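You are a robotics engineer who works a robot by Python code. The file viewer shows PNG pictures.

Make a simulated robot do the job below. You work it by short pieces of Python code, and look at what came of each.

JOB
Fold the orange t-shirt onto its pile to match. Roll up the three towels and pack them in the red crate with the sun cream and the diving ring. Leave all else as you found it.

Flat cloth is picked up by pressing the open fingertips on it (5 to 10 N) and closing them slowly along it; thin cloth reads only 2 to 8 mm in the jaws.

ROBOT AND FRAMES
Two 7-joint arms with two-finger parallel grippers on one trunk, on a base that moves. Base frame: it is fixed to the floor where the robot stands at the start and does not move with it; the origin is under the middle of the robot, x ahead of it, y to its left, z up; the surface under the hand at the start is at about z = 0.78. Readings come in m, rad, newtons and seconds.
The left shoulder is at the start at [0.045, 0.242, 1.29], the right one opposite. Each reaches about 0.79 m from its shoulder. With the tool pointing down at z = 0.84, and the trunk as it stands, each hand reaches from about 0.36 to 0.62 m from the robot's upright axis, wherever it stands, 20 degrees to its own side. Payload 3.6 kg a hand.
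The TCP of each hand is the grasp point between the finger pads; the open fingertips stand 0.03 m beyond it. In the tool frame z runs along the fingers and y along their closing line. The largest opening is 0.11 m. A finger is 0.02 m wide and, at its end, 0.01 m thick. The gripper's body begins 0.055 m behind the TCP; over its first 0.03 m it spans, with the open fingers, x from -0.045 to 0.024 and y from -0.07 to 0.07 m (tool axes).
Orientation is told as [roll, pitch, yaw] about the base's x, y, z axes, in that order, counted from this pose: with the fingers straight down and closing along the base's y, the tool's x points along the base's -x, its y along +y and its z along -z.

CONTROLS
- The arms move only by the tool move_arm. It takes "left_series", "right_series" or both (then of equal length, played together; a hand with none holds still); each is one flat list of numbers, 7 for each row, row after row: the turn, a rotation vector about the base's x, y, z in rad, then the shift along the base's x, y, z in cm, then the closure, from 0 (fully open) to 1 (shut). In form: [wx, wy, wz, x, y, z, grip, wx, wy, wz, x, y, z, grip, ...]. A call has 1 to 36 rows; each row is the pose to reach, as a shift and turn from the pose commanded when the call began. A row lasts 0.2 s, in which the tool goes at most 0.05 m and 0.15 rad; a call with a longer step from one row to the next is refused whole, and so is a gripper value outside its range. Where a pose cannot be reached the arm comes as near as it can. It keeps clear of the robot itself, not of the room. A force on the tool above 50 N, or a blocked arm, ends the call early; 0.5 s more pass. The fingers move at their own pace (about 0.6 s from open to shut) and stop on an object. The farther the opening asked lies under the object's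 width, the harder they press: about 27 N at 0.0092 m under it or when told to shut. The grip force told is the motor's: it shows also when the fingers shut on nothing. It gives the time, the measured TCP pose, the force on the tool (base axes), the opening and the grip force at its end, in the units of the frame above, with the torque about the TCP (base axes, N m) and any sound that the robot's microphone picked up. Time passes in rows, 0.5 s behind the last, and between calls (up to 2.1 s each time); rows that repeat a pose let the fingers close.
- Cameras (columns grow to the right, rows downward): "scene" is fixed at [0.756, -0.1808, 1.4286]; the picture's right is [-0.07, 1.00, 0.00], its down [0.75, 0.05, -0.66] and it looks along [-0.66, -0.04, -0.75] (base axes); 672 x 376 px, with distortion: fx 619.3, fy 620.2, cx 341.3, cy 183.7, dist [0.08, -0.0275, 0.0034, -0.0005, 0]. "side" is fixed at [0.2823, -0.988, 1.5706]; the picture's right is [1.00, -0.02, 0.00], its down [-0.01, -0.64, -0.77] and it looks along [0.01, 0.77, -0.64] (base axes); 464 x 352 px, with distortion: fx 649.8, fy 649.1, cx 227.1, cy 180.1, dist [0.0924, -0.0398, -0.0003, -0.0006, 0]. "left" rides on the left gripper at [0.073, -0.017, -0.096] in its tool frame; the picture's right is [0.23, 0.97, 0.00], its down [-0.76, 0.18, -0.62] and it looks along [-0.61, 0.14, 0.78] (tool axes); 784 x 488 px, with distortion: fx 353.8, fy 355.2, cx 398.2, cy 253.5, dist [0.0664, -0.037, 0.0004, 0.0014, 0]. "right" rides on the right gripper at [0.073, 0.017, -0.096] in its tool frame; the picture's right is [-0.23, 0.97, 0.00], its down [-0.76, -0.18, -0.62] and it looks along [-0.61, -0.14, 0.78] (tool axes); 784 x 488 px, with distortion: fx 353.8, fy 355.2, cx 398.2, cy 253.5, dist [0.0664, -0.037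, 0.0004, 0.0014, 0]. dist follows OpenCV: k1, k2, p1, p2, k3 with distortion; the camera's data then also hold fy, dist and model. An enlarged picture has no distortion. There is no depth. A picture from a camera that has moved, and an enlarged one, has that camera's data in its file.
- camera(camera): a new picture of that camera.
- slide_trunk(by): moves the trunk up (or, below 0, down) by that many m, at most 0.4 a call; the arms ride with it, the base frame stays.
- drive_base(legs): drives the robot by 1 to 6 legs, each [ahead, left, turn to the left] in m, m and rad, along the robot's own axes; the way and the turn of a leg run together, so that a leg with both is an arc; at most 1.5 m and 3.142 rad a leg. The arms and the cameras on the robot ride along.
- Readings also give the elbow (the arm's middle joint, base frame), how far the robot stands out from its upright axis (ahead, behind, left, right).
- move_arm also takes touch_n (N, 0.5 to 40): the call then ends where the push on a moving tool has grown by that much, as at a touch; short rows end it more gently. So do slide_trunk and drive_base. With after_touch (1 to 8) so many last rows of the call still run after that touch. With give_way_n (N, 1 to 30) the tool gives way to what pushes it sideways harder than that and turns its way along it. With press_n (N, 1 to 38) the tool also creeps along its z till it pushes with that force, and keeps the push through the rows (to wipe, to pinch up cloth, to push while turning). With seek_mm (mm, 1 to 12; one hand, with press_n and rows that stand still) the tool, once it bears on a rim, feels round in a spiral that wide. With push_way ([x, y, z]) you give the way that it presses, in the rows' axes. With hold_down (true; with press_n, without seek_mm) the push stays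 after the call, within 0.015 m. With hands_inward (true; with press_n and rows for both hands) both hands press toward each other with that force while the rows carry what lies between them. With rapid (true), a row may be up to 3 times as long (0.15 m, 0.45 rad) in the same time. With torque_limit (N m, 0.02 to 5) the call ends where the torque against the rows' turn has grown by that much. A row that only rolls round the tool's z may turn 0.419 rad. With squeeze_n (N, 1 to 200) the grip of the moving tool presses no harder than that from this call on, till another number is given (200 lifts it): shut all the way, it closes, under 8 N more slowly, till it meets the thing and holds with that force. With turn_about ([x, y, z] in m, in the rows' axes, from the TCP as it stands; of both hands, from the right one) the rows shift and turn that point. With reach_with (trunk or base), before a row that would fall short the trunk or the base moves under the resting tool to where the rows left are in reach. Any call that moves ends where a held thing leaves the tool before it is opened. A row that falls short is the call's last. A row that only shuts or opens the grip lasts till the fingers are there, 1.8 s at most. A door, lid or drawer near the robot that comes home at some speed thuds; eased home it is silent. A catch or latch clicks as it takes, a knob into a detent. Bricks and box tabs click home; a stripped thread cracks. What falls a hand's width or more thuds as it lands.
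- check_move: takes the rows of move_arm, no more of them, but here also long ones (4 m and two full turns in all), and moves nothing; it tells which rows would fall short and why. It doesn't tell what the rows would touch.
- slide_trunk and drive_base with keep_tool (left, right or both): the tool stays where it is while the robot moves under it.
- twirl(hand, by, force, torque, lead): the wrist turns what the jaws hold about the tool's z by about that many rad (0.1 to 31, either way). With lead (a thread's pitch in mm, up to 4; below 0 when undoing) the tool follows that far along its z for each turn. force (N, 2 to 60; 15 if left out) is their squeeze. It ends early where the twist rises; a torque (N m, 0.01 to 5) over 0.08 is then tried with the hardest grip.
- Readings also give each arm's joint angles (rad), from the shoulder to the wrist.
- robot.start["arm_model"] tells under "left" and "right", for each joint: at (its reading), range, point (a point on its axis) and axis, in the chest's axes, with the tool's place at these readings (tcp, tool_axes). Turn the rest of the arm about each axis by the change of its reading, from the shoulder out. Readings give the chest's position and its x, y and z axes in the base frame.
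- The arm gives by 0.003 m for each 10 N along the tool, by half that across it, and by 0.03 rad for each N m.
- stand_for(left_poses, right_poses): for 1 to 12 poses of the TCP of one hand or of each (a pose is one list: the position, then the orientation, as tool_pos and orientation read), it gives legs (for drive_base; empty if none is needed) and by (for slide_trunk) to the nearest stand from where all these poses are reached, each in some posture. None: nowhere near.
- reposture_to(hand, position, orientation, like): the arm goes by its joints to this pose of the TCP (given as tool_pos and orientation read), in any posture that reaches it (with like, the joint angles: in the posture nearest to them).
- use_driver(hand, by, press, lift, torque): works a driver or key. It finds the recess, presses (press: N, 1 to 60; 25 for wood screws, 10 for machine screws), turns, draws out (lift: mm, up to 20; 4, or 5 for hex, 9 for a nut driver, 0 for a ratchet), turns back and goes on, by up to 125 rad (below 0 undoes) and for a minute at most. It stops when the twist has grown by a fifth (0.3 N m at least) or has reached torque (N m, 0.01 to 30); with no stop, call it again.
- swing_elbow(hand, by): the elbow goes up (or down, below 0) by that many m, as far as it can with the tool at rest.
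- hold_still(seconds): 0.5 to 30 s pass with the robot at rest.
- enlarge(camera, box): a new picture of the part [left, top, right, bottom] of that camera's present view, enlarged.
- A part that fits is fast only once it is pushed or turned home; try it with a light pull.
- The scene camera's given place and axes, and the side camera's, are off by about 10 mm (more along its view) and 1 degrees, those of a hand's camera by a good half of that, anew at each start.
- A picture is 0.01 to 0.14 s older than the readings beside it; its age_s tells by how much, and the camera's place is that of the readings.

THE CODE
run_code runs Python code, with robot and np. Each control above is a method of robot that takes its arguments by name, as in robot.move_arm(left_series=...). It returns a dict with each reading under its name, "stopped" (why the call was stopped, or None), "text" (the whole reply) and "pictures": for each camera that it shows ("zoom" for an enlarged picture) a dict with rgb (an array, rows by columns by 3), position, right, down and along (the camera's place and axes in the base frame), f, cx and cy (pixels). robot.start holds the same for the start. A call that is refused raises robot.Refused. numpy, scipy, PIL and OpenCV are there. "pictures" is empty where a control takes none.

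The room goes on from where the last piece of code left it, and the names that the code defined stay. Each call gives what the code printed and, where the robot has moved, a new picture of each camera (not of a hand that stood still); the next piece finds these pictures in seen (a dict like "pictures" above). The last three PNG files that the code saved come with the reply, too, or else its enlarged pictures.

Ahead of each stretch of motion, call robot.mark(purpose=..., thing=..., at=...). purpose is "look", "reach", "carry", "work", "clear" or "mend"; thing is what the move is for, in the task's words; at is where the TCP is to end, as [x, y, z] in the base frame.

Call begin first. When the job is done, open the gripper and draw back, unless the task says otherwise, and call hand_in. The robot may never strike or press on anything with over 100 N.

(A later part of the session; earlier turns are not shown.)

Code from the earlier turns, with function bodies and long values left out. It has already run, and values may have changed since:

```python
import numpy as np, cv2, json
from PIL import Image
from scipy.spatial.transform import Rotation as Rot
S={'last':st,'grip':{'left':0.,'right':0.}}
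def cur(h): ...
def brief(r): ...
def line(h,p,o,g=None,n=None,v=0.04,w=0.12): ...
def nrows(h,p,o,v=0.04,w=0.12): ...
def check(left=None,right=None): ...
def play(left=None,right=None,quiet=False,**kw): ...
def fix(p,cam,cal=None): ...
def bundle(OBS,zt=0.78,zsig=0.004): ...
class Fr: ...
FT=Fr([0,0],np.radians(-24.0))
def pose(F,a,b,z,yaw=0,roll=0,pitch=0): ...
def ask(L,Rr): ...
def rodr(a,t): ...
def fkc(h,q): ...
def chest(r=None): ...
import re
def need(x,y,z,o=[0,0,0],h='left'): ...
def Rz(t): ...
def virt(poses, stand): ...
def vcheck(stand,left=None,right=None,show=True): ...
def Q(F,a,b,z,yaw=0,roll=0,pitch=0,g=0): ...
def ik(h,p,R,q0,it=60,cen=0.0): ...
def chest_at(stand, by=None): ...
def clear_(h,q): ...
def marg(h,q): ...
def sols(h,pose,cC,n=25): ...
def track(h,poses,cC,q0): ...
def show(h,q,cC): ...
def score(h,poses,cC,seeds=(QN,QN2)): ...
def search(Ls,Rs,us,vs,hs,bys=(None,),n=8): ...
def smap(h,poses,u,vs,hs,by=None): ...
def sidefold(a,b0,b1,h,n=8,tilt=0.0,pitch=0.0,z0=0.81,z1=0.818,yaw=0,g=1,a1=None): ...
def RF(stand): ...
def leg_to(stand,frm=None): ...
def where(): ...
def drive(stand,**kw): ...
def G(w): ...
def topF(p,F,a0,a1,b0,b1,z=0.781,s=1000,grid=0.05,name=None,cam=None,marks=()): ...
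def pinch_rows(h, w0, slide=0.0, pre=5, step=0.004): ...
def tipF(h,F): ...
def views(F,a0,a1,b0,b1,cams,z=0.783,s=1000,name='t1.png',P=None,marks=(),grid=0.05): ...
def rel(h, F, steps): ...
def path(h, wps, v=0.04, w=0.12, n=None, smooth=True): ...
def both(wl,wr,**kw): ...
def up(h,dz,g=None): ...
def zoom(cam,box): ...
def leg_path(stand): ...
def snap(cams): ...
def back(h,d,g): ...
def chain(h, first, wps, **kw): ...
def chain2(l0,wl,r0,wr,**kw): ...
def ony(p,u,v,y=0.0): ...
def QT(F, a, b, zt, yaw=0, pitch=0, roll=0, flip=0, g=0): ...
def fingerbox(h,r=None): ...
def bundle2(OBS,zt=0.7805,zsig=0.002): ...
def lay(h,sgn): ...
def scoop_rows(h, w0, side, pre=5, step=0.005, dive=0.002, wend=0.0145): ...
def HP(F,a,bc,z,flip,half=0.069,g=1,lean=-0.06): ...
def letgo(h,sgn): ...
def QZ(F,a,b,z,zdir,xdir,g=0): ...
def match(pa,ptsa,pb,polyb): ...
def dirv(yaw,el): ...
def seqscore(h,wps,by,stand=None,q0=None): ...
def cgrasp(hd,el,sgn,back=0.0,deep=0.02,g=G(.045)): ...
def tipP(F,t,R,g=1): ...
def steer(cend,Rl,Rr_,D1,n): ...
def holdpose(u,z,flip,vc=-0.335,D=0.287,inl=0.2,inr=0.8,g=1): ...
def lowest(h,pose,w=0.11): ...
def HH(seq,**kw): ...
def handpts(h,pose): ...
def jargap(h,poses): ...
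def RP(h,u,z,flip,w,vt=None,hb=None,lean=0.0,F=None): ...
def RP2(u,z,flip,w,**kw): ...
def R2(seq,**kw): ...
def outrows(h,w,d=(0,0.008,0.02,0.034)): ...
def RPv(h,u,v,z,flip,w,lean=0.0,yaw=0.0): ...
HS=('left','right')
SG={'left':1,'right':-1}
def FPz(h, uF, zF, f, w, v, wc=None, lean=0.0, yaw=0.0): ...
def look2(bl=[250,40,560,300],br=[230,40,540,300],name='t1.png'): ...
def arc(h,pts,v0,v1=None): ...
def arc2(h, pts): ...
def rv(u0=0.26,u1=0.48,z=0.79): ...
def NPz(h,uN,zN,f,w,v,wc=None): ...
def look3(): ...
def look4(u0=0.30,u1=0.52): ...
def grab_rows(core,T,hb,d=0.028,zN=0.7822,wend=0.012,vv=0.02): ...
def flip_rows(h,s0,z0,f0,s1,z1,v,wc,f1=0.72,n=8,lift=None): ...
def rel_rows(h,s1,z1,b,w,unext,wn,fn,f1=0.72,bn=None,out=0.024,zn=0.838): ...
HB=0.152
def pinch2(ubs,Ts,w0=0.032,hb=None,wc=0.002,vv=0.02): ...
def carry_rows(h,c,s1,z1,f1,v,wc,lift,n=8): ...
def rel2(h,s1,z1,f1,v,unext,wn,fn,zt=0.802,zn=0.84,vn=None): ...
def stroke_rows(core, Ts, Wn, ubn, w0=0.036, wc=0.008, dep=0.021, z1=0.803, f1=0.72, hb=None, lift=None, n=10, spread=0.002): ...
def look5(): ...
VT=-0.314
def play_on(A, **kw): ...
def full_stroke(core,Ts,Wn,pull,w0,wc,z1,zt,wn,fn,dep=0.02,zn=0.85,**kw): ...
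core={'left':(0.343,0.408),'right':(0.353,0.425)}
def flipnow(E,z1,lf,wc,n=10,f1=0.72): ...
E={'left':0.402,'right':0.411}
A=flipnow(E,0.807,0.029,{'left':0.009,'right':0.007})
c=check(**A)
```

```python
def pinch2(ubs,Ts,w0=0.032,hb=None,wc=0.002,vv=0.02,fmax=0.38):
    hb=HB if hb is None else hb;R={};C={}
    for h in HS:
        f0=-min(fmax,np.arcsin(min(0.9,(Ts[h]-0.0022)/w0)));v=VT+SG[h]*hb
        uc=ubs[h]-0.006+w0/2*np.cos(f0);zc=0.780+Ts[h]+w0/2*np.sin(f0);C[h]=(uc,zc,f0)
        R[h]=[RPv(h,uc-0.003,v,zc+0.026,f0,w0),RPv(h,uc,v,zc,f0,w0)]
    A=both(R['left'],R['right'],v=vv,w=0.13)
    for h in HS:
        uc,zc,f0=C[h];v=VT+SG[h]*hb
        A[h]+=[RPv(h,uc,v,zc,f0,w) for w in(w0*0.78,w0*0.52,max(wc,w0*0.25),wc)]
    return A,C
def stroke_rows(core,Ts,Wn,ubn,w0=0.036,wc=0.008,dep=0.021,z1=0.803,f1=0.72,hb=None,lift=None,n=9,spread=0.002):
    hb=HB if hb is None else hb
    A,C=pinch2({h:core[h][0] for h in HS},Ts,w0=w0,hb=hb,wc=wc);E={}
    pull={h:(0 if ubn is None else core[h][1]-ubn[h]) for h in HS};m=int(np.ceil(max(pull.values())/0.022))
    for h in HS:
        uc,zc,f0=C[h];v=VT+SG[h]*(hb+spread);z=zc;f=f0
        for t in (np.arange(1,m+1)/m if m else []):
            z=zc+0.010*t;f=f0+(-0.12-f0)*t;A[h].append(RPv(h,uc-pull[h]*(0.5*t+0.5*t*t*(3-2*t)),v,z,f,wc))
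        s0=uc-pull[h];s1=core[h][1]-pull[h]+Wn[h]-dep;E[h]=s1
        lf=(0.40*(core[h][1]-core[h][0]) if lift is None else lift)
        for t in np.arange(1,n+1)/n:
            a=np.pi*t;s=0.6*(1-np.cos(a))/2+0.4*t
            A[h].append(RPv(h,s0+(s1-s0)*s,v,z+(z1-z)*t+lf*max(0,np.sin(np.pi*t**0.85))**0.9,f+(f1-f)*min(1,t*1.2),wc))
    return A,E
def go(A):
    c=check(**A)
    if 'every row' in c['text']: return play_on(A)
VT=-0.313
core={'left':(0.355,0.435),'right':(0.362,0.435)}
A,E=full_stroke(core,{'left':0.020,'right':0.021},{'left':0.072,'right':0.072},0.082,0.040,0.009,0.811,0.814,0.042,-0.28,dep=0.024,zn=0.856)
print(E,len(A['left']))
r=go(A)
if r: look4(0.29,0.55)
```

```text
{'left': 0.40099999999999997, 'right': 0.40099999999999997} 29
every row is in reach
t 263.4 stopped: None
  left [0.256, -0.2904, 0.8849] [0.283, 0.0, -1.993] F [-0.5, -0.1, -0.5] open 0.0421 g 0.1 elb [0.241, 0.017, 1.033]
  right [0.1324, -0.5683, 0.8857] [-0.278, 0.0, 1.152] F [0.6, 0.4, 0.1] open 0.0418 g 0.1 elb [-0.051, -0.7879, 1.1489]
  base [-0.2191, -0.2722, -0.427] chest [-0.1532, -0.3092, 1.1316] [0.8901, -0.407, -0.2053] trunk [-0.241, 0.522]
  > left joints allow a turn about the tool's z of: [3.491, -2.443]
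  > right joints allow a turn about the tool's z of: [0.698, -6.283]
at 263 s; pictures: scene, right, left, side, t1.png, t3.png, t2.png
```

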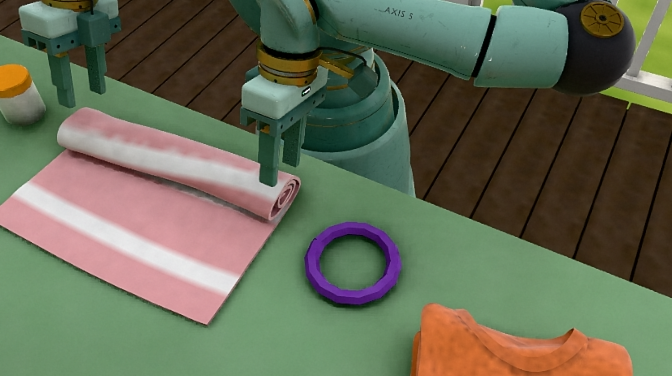

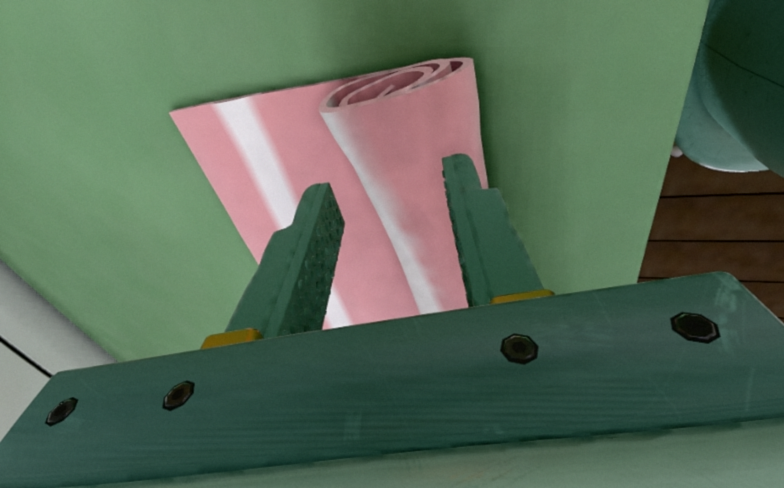

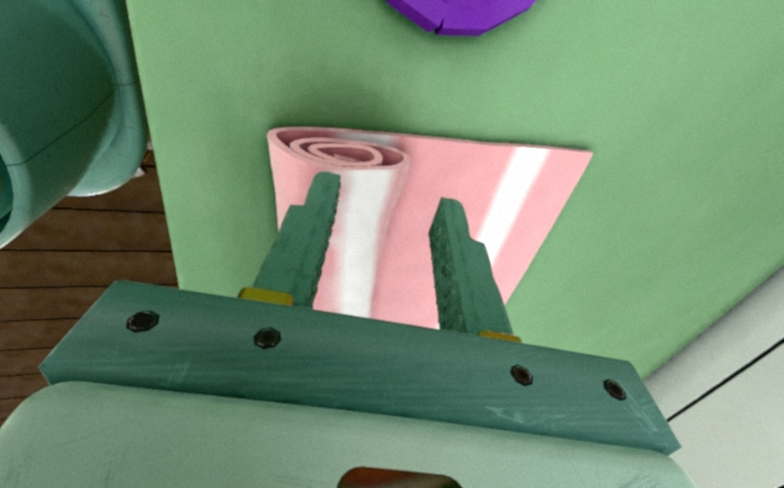

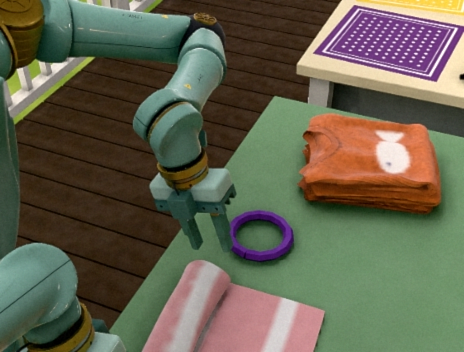

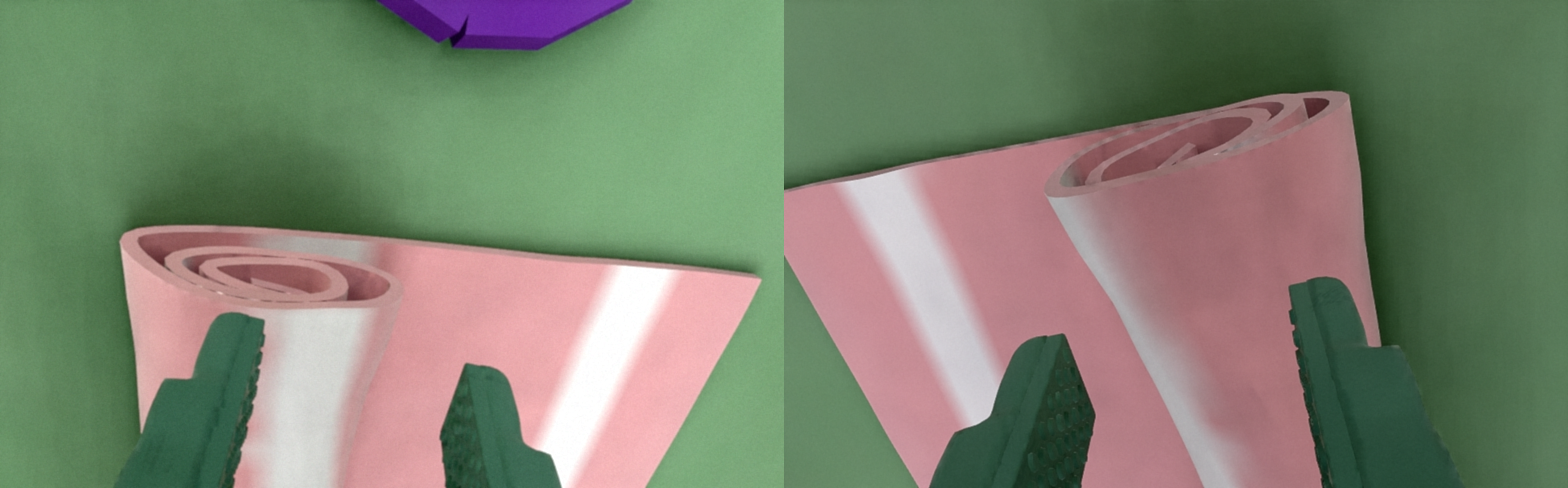

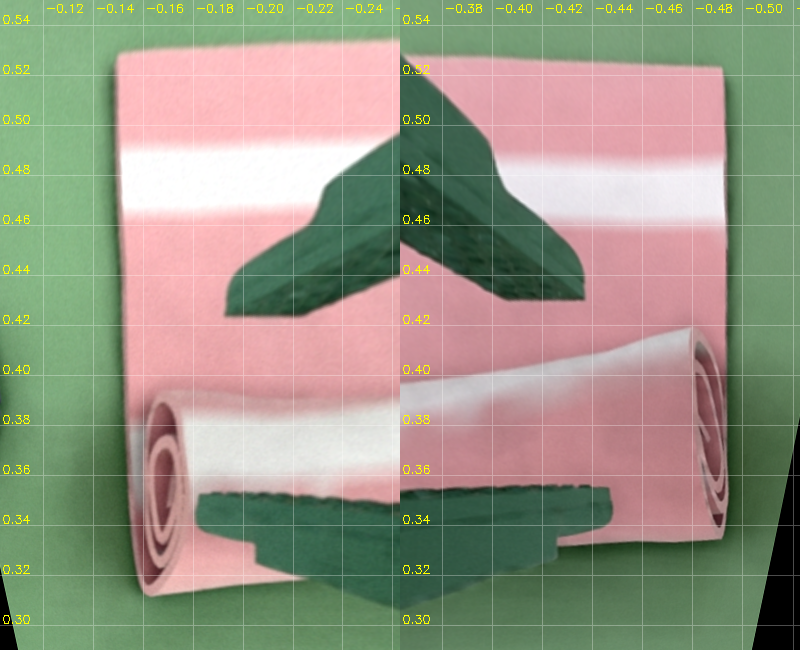

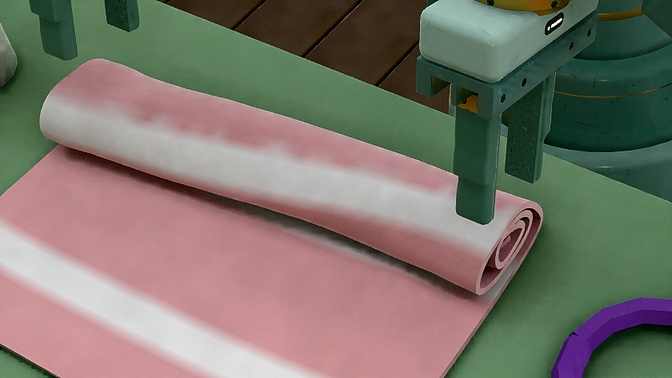

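```python
VT=-0.318
core={'left':(0.313,0.392),'right':(0.334,0.412)}
A,E=stroke_rows(core,{'left':0.019,'right':0.020},{'left':0.097,'right':0.088},{h:core[h][1]-0.035 for h in HS},w0=0.038,wc=0.006,dep=0.02,z1=0.810,f1=0.5,n=10)
print(E,len(A['left']))
r=go(A)
if r: look5()
```

```text
{'left': 0.43399999999999994, 'right': 0.44499999999999995} 21
every row is in reach
note: stopped in row 10 (left hand): the held thing left the tool; 0.0066 0.011
Traceback (most recent call last):
  File "code121", line 6, in <module>
    r=go(A)
  File "code120", line 29, in go
    if 'every row' in c['text']: return play_on(A)
                                        ~~~~~~~^^^
  File "code118", line 6, in play_on
    r=play(**A,quiet=True,**kw);s=r['stopped']
  File "code3", line 41, in play
    r=robot.move_arm(**kw); upd(r)
Refused: row 1 steps farther than a row can; nothing moved
at 268 s; pictures: scene, right, left, side
```

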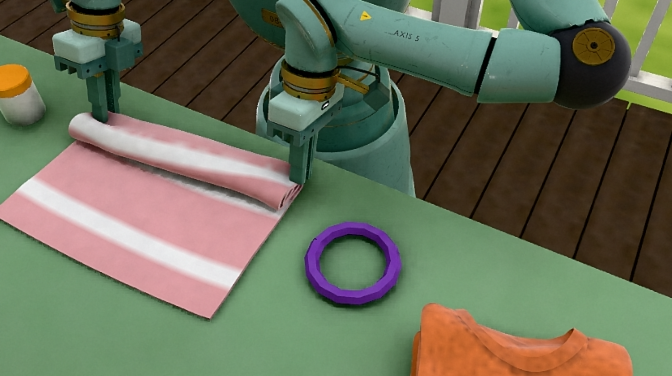

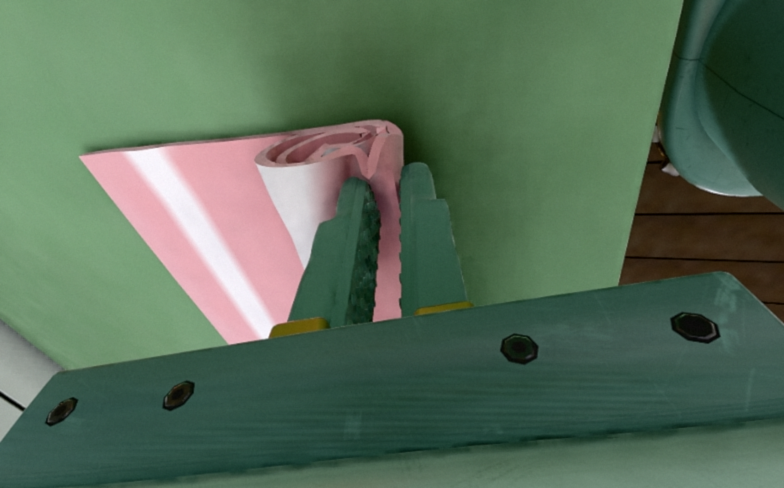

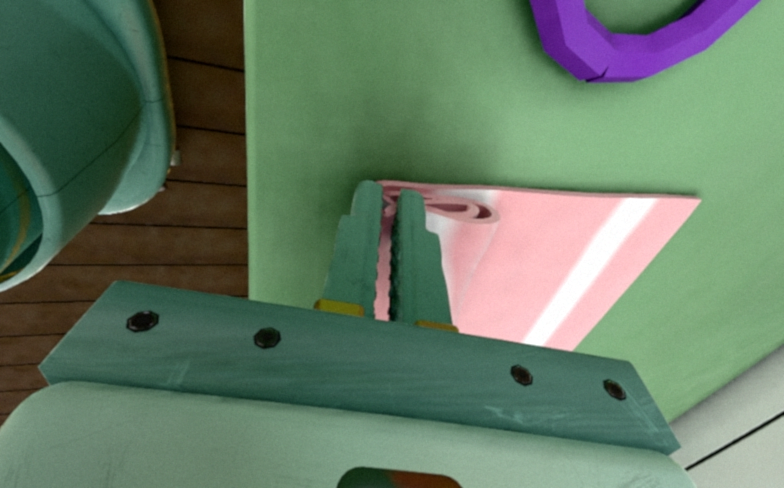

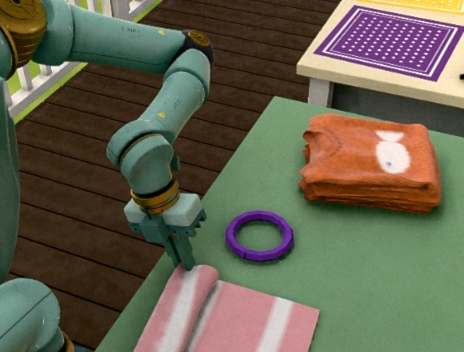

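```python
print(tipF('left',FT),tipF('right',FT));brief(S['last'])
look5();rv(0.27,0.53,z=0.795)
```

```text
[ 0.31286902 -0.164641    0.796277  ] [ 0.33452476 -0.47068741  0.79852223]
t 267.8 stopped: stopped in row 10 (left hand): the held thing left the tool; the commanded pose is now the measured one
  left [0.2112, -0.2744, 0.8251] [0.281, 0.005, -1.991] F [-0.6, -0.5, 0.7] open 0.0066 g 2.0 elb [0.2211, 0.03, 0.9979]
  right [0.1061, -0.5625, 0.8272] [-0.298, 0.0, 1.155] F [1.0, -0.2, 3.3] open 0.011 g 14.9 elb [-0.0531, -0.7898, 1.1041]
  base [-0.2191, -0.2722, -0.427] chest [-0.1537, -0.3091, 1.1312] [0.8901, -0.407, -0.2053] trunk [-0.241, 0.522]
  > left joints allow a turn about the tool's z of: [3.491, -2.443]
  > right joints allow a turn about the tool's z of: [0.349, -6.283]
  > stopped in row 10 (left hand): the held thing left the tool; the commanded pose is now the measured one
at 268 s; pictures: t1.png, t2.png, t3.png
```

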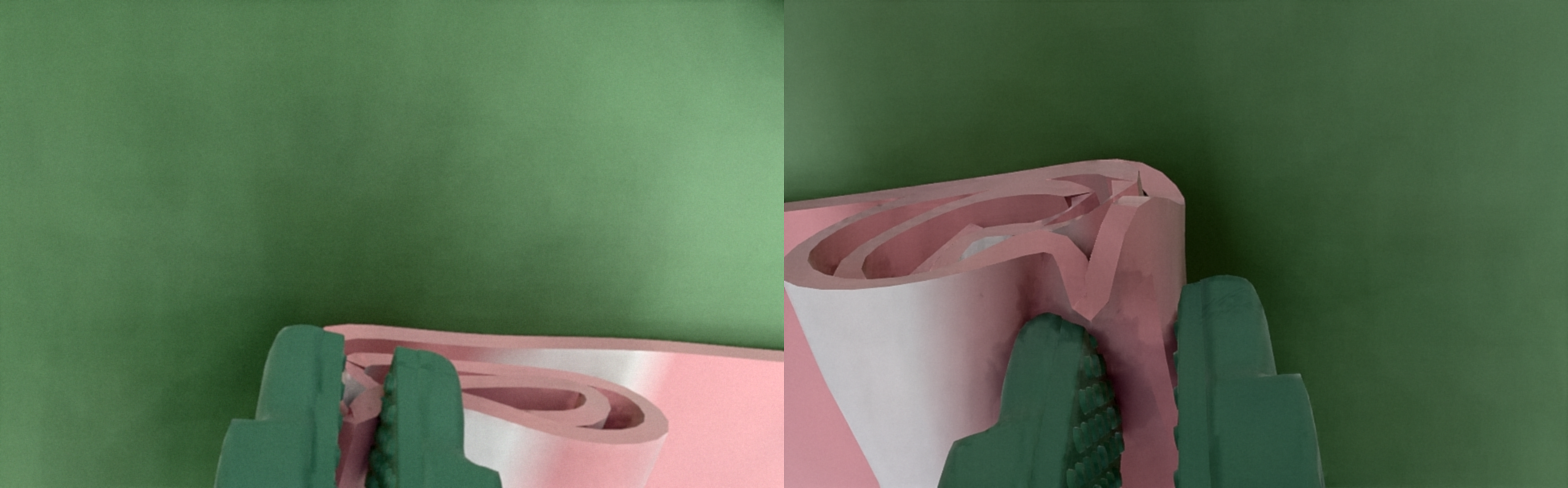

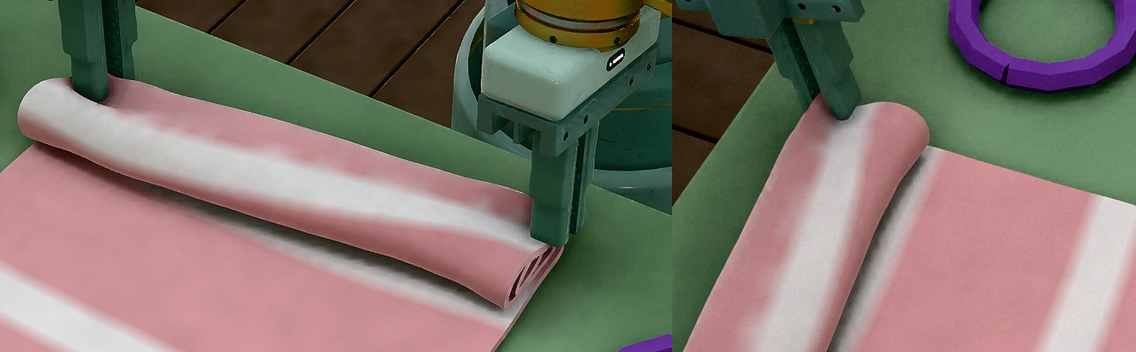

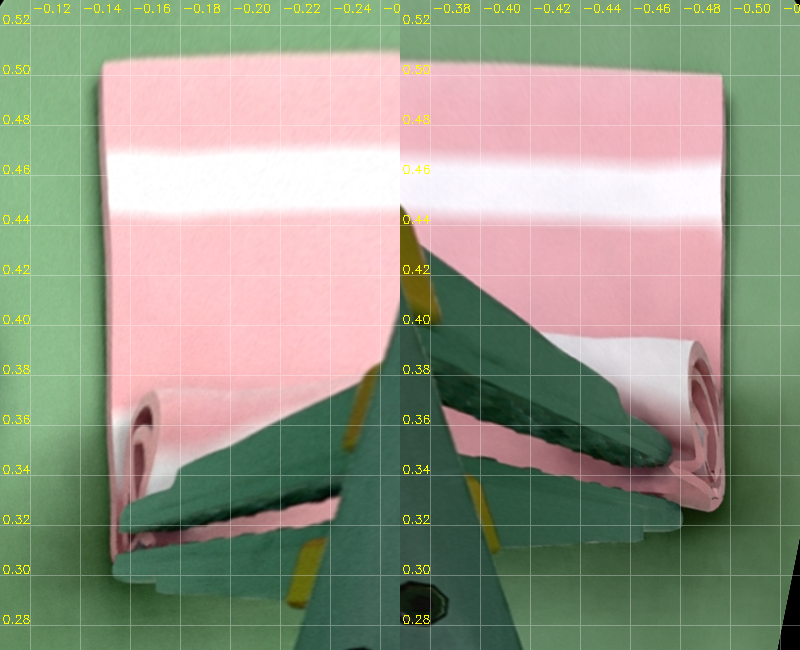

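```python
VT=-0.3185;HB=0.1505
E={'left':0.442,'right':0.456}
A=flipnow(E,0.811,0.032,{'left':0.002,'right':0.007},n=10,f1=0.45)
def play_on(A,**kw):
    while True:
        r=play(**A,quiet=True,**kw);s=r['stopped']
        if s and 'left the tool' in s and min(r['left_opening'],r['right_opening'])>0.0035:
            k=int(re.search(r'row (\d+)',s).group(1));print('note:',s[:60],r['left_opening'],r['right_opening'])
            def near(i): return max(max(np.linalg.norm(A[h][i][0]-cur(h)[0])/0.045,Rot.from_matrix(A[h][i][1]@cur(h)[1].T).magnitude()/0.14) for h in A)
            n=len(A['left']);ok=[i for i in range(max(0,k-3),min(n,k+1)) if near(i)<1]
            if not ok: break
            A={h:A[h][max(ok):] for h in A}
        else: break
    brief(r);return r
r=go(A)
if r: look5()
```

```text
every row is in reach
t 270.2 stopped: None
  left [0.348, -0.3363, 0.8379] [-0.443, -0.002, -1.992] F [0.5, -1.2, 0.9] open 0.0038 g 26.7 elb [0.2651, -0.129, 1.0409]
  right [0.2357, -0.6209, 0.8386] [0.457, -0.002, 1.152] F [-1.8, 0.1, 3.5] open 0.0096 g 7.2 elb [0.0382, -0.685, 1.094]
  base [-0.2191, -0.2722, -0.427] chest [-0.1538, -0.3092, 1.1313] [0.8901, -0.407, -0.2052] trunk [-0.241, 0.522]
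  > left joints allow a turn about the tool's z of: [3.316, -3.491]
  > right joints allow a turn about the tool's z of: [1.396, -4.538]
at 270 s; pictures: scene, right, left, side, t1.png, t2.png
```

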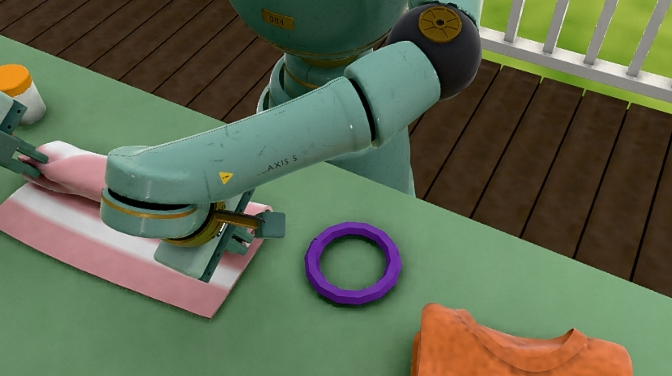

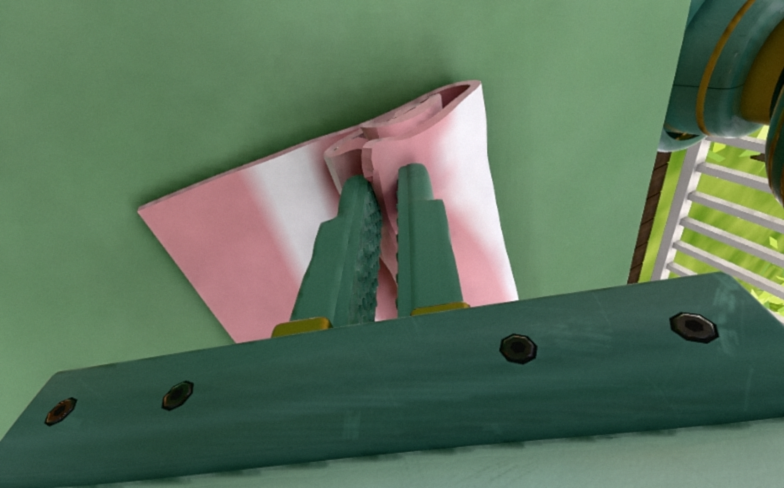

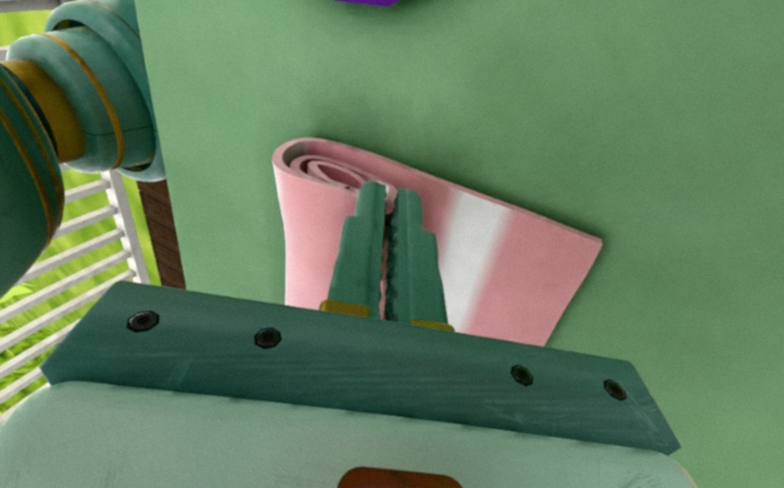

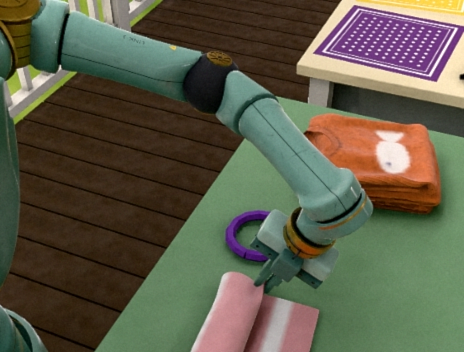

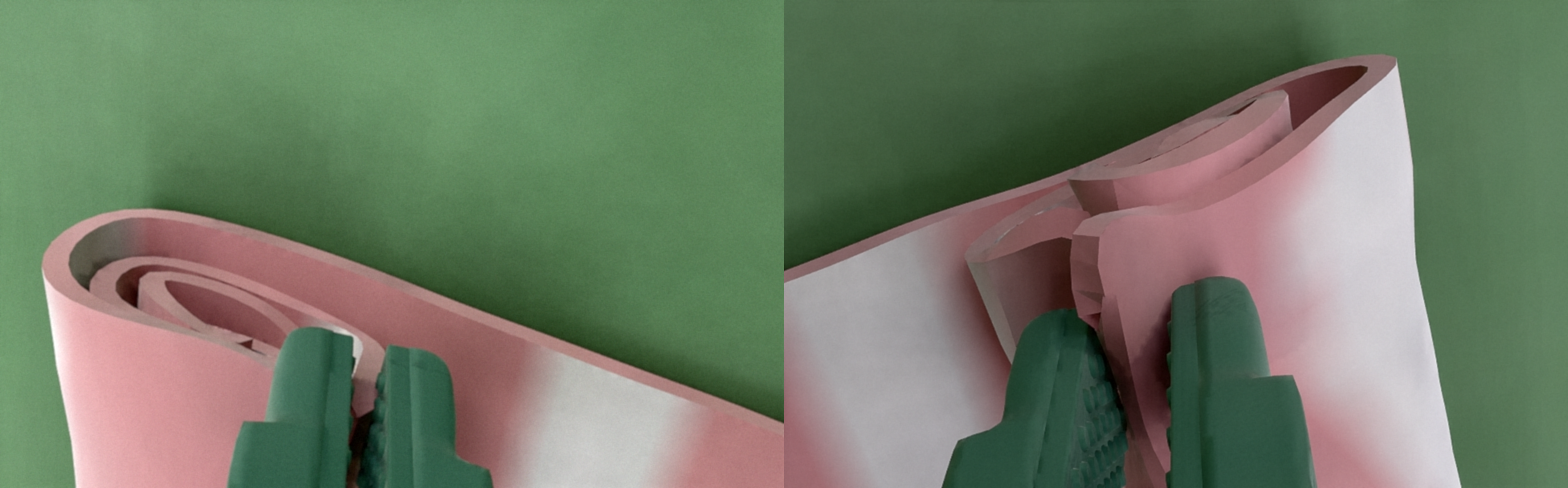

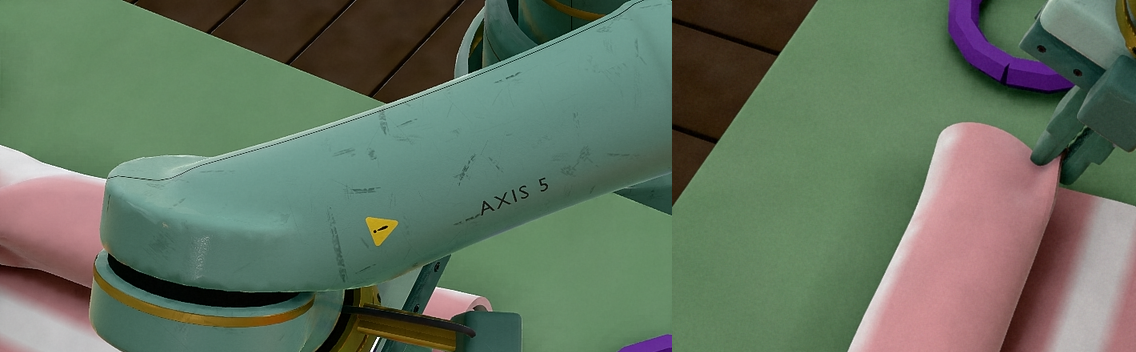

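```python
def rel3(h,s1,z1,f1,v,unext,wn,fn,w1=0.008,zt=0.815,zn=0.86,vn=None):
    vn=v if vn is None else vn;uN=s1-w1/2
    K=[(0.0,z1+0.003,f1-0.10,w1+0.007),(0.0,zt,f1-0.22,w1+0.014),(0.0,zt+0.004,f1-0.34,w1+0.02),(-0.001,zt+0.016,f1-0.44,w1+0.024)]
    P=[NPz(h,uN+du,z,f,w,v) for du,z,f,w in K];w5=w1+0.024
    u5=uN+w5/2;z5=zt+0.016;f5=f1-0.44
    for t in(1/3,2/3,1):
        P.append(RPv(h,u5+(unext-u5)*(t*t*(3-2*t)*0.7+0.3*t*t),v+(vn-v)*t,z5+(zn-z5)*np.sin(t*np.pi/2),f5+(fn-f5)*t,w5+(wn-w5)*t))
    return P
A={h:rel3(h,E[h],0.811,0.45,VT+SG[h]*(HB+0.002),E[h]-0.05,0.05,-0.2,w1={'left':0.006,'right':0.011}[h],zn=0.865,vn=VT+SG[h]*0.14) for h in HS}
r=go(A)
if r: look4(0.31,0.55)
```

```text
every row is in reach
t 272.1 stopped: None
  left [0.2806, -0.3203, 0.8943] [0.194, -0.002, -1.985] F [-0.3, -0.2, -0.3] open 0.0498 g 0.0 elb [0.2571, -0.0169, 1.0461]
  right [0.1798, -0.5824, 0.8932] [-0.201, -0.002, 1.149] F [-0.1, -0.1, 0.0] open 0.0498 g 0.0 elb [-0.0389, -0.778, 1.152]
  base [-0.219, -0.2722, -0.427] chest [-0.1535, -0.3093, 1.1319] [0.8901, -0.407, -0.2052] trunk [-0.241, 0.522]
  > left joints allow a turn about the tool's z of: [3.665, -2.618]
  > right joints allow a turn about the tool's z of: [0.873, -5.76]
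at 272 s; pictures: scene, right, left, side, t1.png, t3.png, t2.png
```

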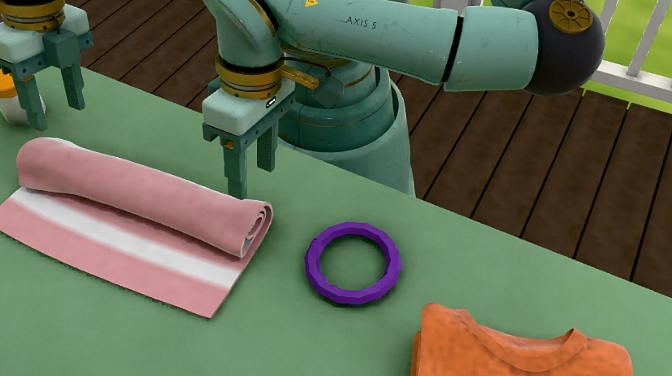

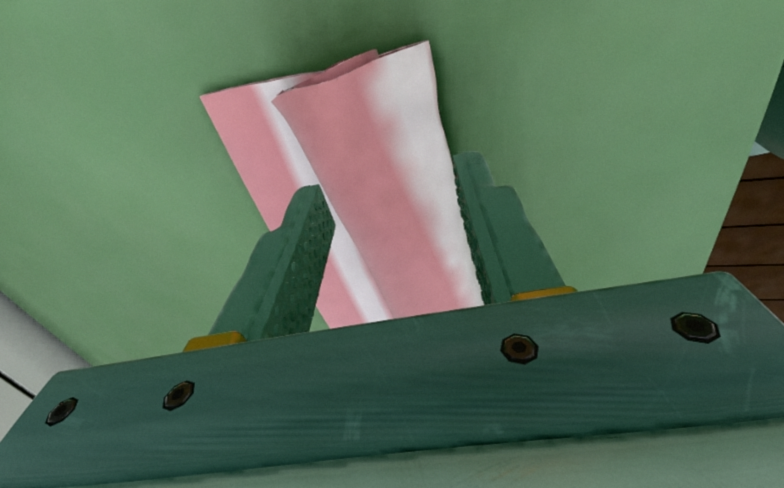

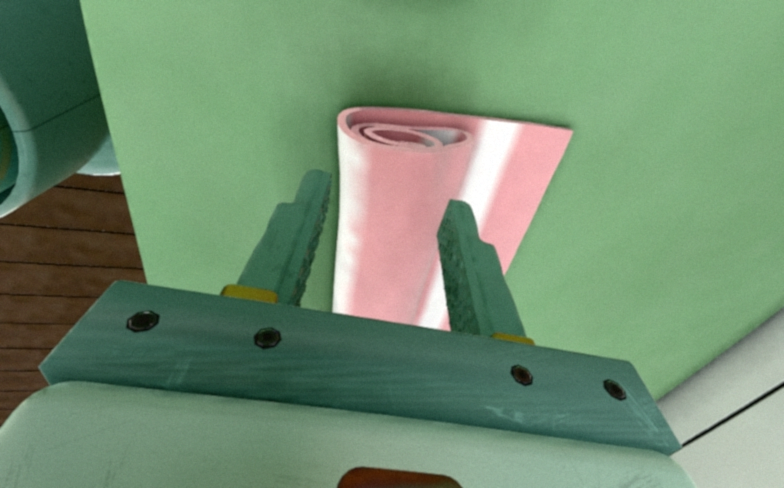

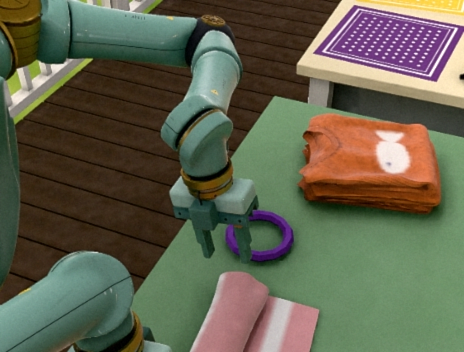

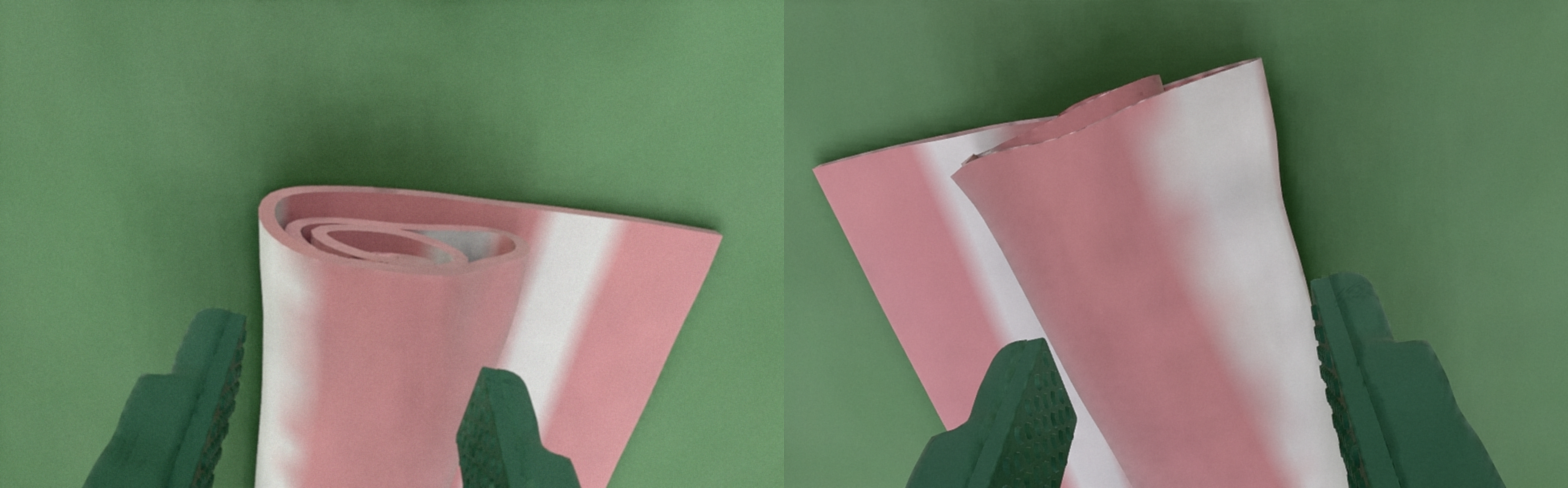

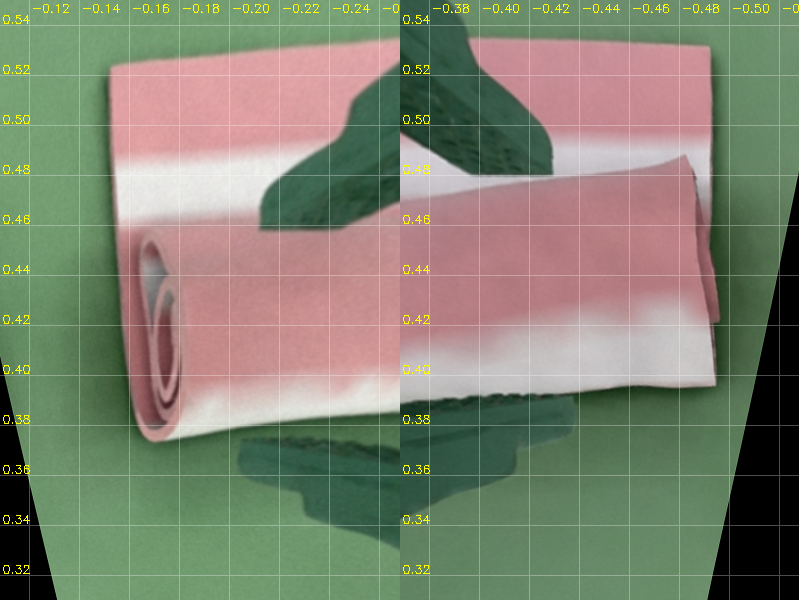

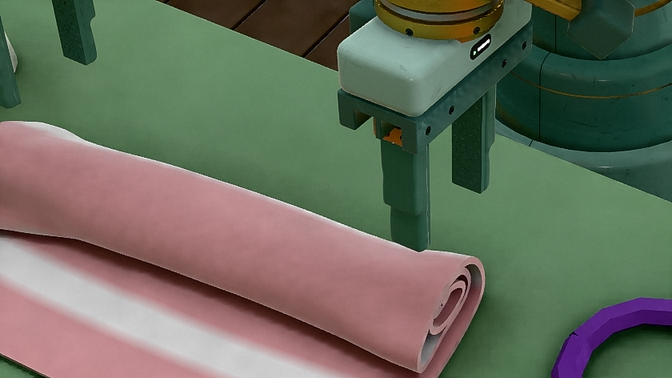

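```python
VT=-0.325;HB=0.132
core={'left':(0.378,0.457),'right':(0.396,0.477)}
A,E=stroke_rows(core,{'left':0.021,'right':0.021},{'left':0.097,'right':0.087},{h:core[h][1]-0.092 for h in HS},w0=0.038,wc=0.0075,dep=0.02,z1=0.815,f1=0.45,n=9,spread=0.001)
print(E,len(A['left']))
robot.mark(purpose='work',thing='pink towel',at=list(FT.w(0.46,-0.325,0.84)))
r=go(A)
if r: look5()
```

```text
{'left': 0.44199999999999995, 'right': 0.45199999999999996} 22
every row is in reach
t 278.5 stopped: None
  left [0.3371, -0.3605, 0.8424] [-0.452, 0.0, -1.992] F [-0.7, -0.8, 3.2] open 0.0106 g 8.7 elb [0.2619, -0.1491, 1.0418]
  right [0.2378, -0.6067, 0.8421] [0.45, 0.002, 1.157] F [-1.1, 1.3, 0.1] open 0.0082 g 1.2 elb [0.0409, -0.6799, 1.1]
  base [-0.2191, -0.2722, -0.427] chest [-0.1537, -0.3091, 1.1315] [0.8901, -0.4069, -0.2053] trunk [-0.241, 0.522]
  > left joints allow a turn about the tool's z of: [3.316, -3.491]
  > right joints allow a turn about the tool's z of: [1.396, -4.538]
at 279 s; pictures: scene, right, left, side, t1.png, t2.png
```

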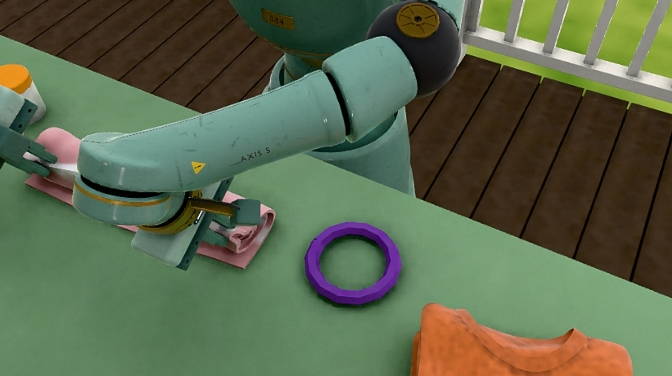

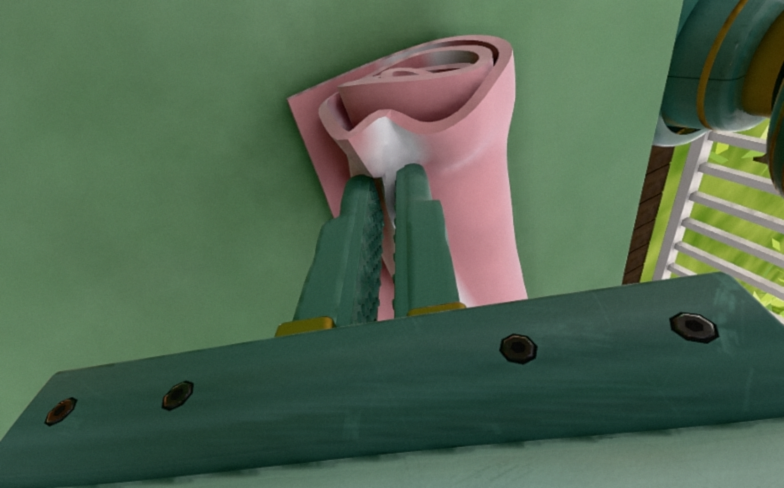

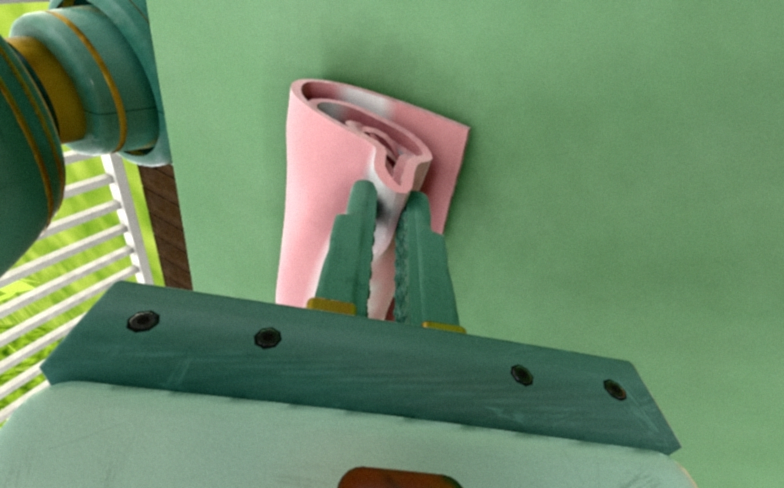

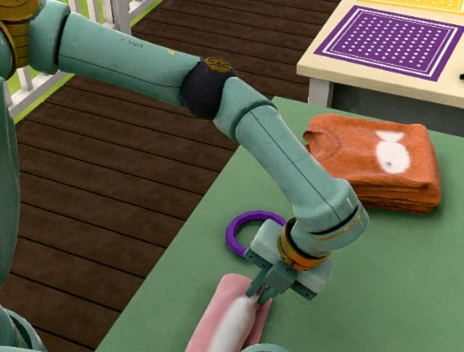

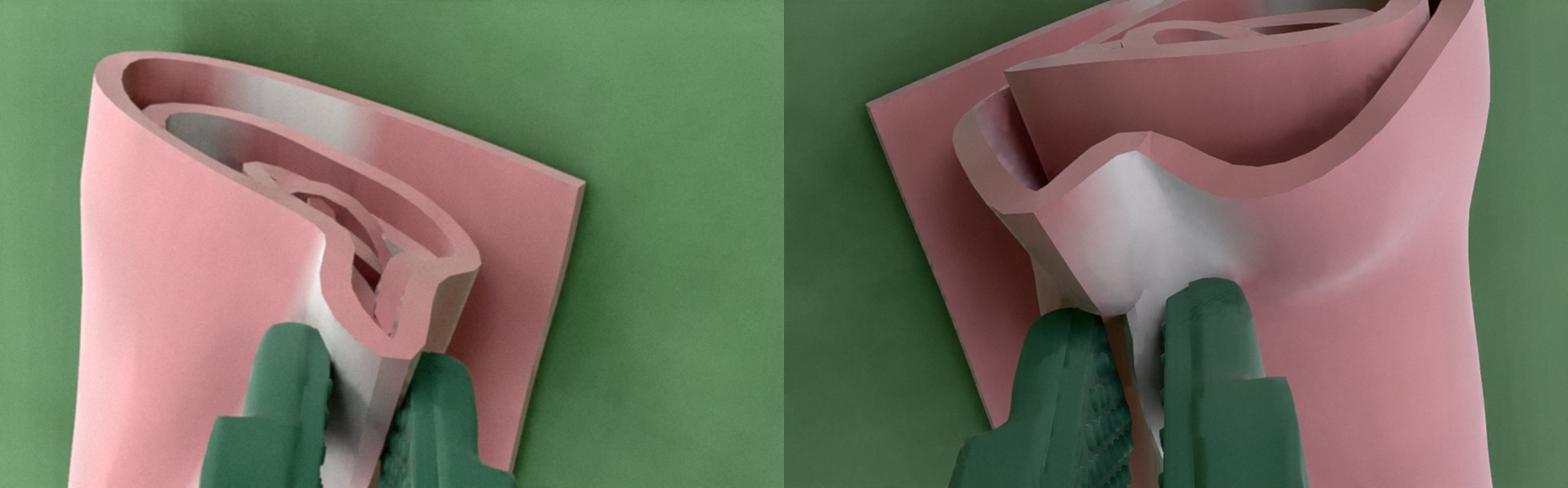

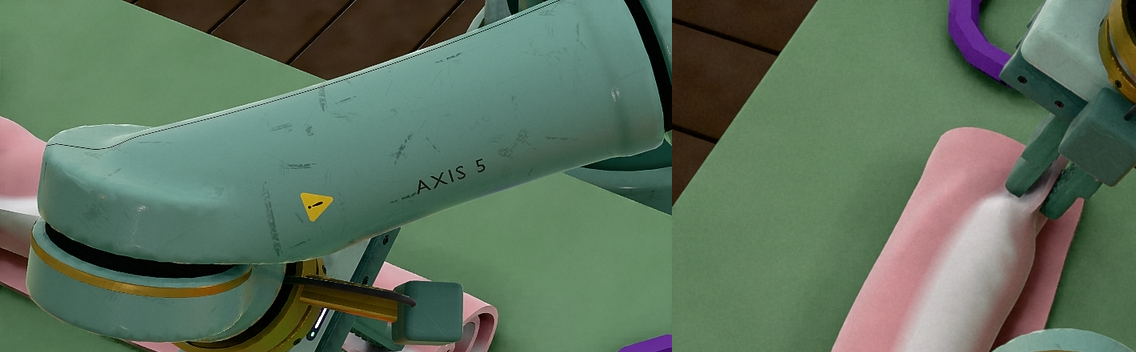

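```python
A={h:rel3(h,E[h],0.815,0.45,VT+SG[h]*(HB+0.001),E[h]-0.05,0.05,-0.2,w1={'left':0.012,'right':0.009}[h],zt=0.820)[:4] for h in HS}
A=chain2(A['left'],[RPv('left',0.43,-0.15,0.88,-0.05,0.04),RPv('left',0.40,-0.07,0.95,-0.15,0.04)],A['right'],[RPv('right',0.44,-0.42,0.875,-0.03,0.07),RPv('right',0.425,-0.335,0.885,-0.08,0.108)],v=0.03)
robot.mark(purpose='reach',thing='pink towel',at=list(FT.w(0.425,-0.335,0.915)))
r=go(A)
P=snap(['scene','side','left','right'])
views(FT,0.30,0.56,-0.56,-0.10,['scene','right'],z=0.80,s=1600,grid=0.05,name='t1.png',P=P)
Image.fromarray(zoom('scene',[0,100,300,300])['rgb']).save('t2.png')
```

```text
every row is in reach
t 281.1 stopped: None
  left [0.3326, -0.225, 0.979] [0.152, -0.004, -1.984] F [-0.1, -0.4, -0.4] open 0.0394 g 0.0 elb [0.2341, 0.0599, 1.0988]
  right [0.2501, -0.4788, 0.9142] [-0.077, -0.002, 1.15] F [0.1, 0.1, 0.0] open 0.108 g 0.0 elb [0.0409, -0.6789, 1.1591]
  base [-0.2191, -0.2722, -0.427] chest [-0.1535, -0.3094, 1.1315] [0.89, -0.407, -0.2055] trunk [-0.241, 0.522]
  > left joints allow a turn about the tool's z of: [3.491, -2.967]
  > right joints allow a turn about the tool's z of: [0.873, -5.411]
at 281 s; pictures: scene, right, left, side, t1.png, t2.png
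```

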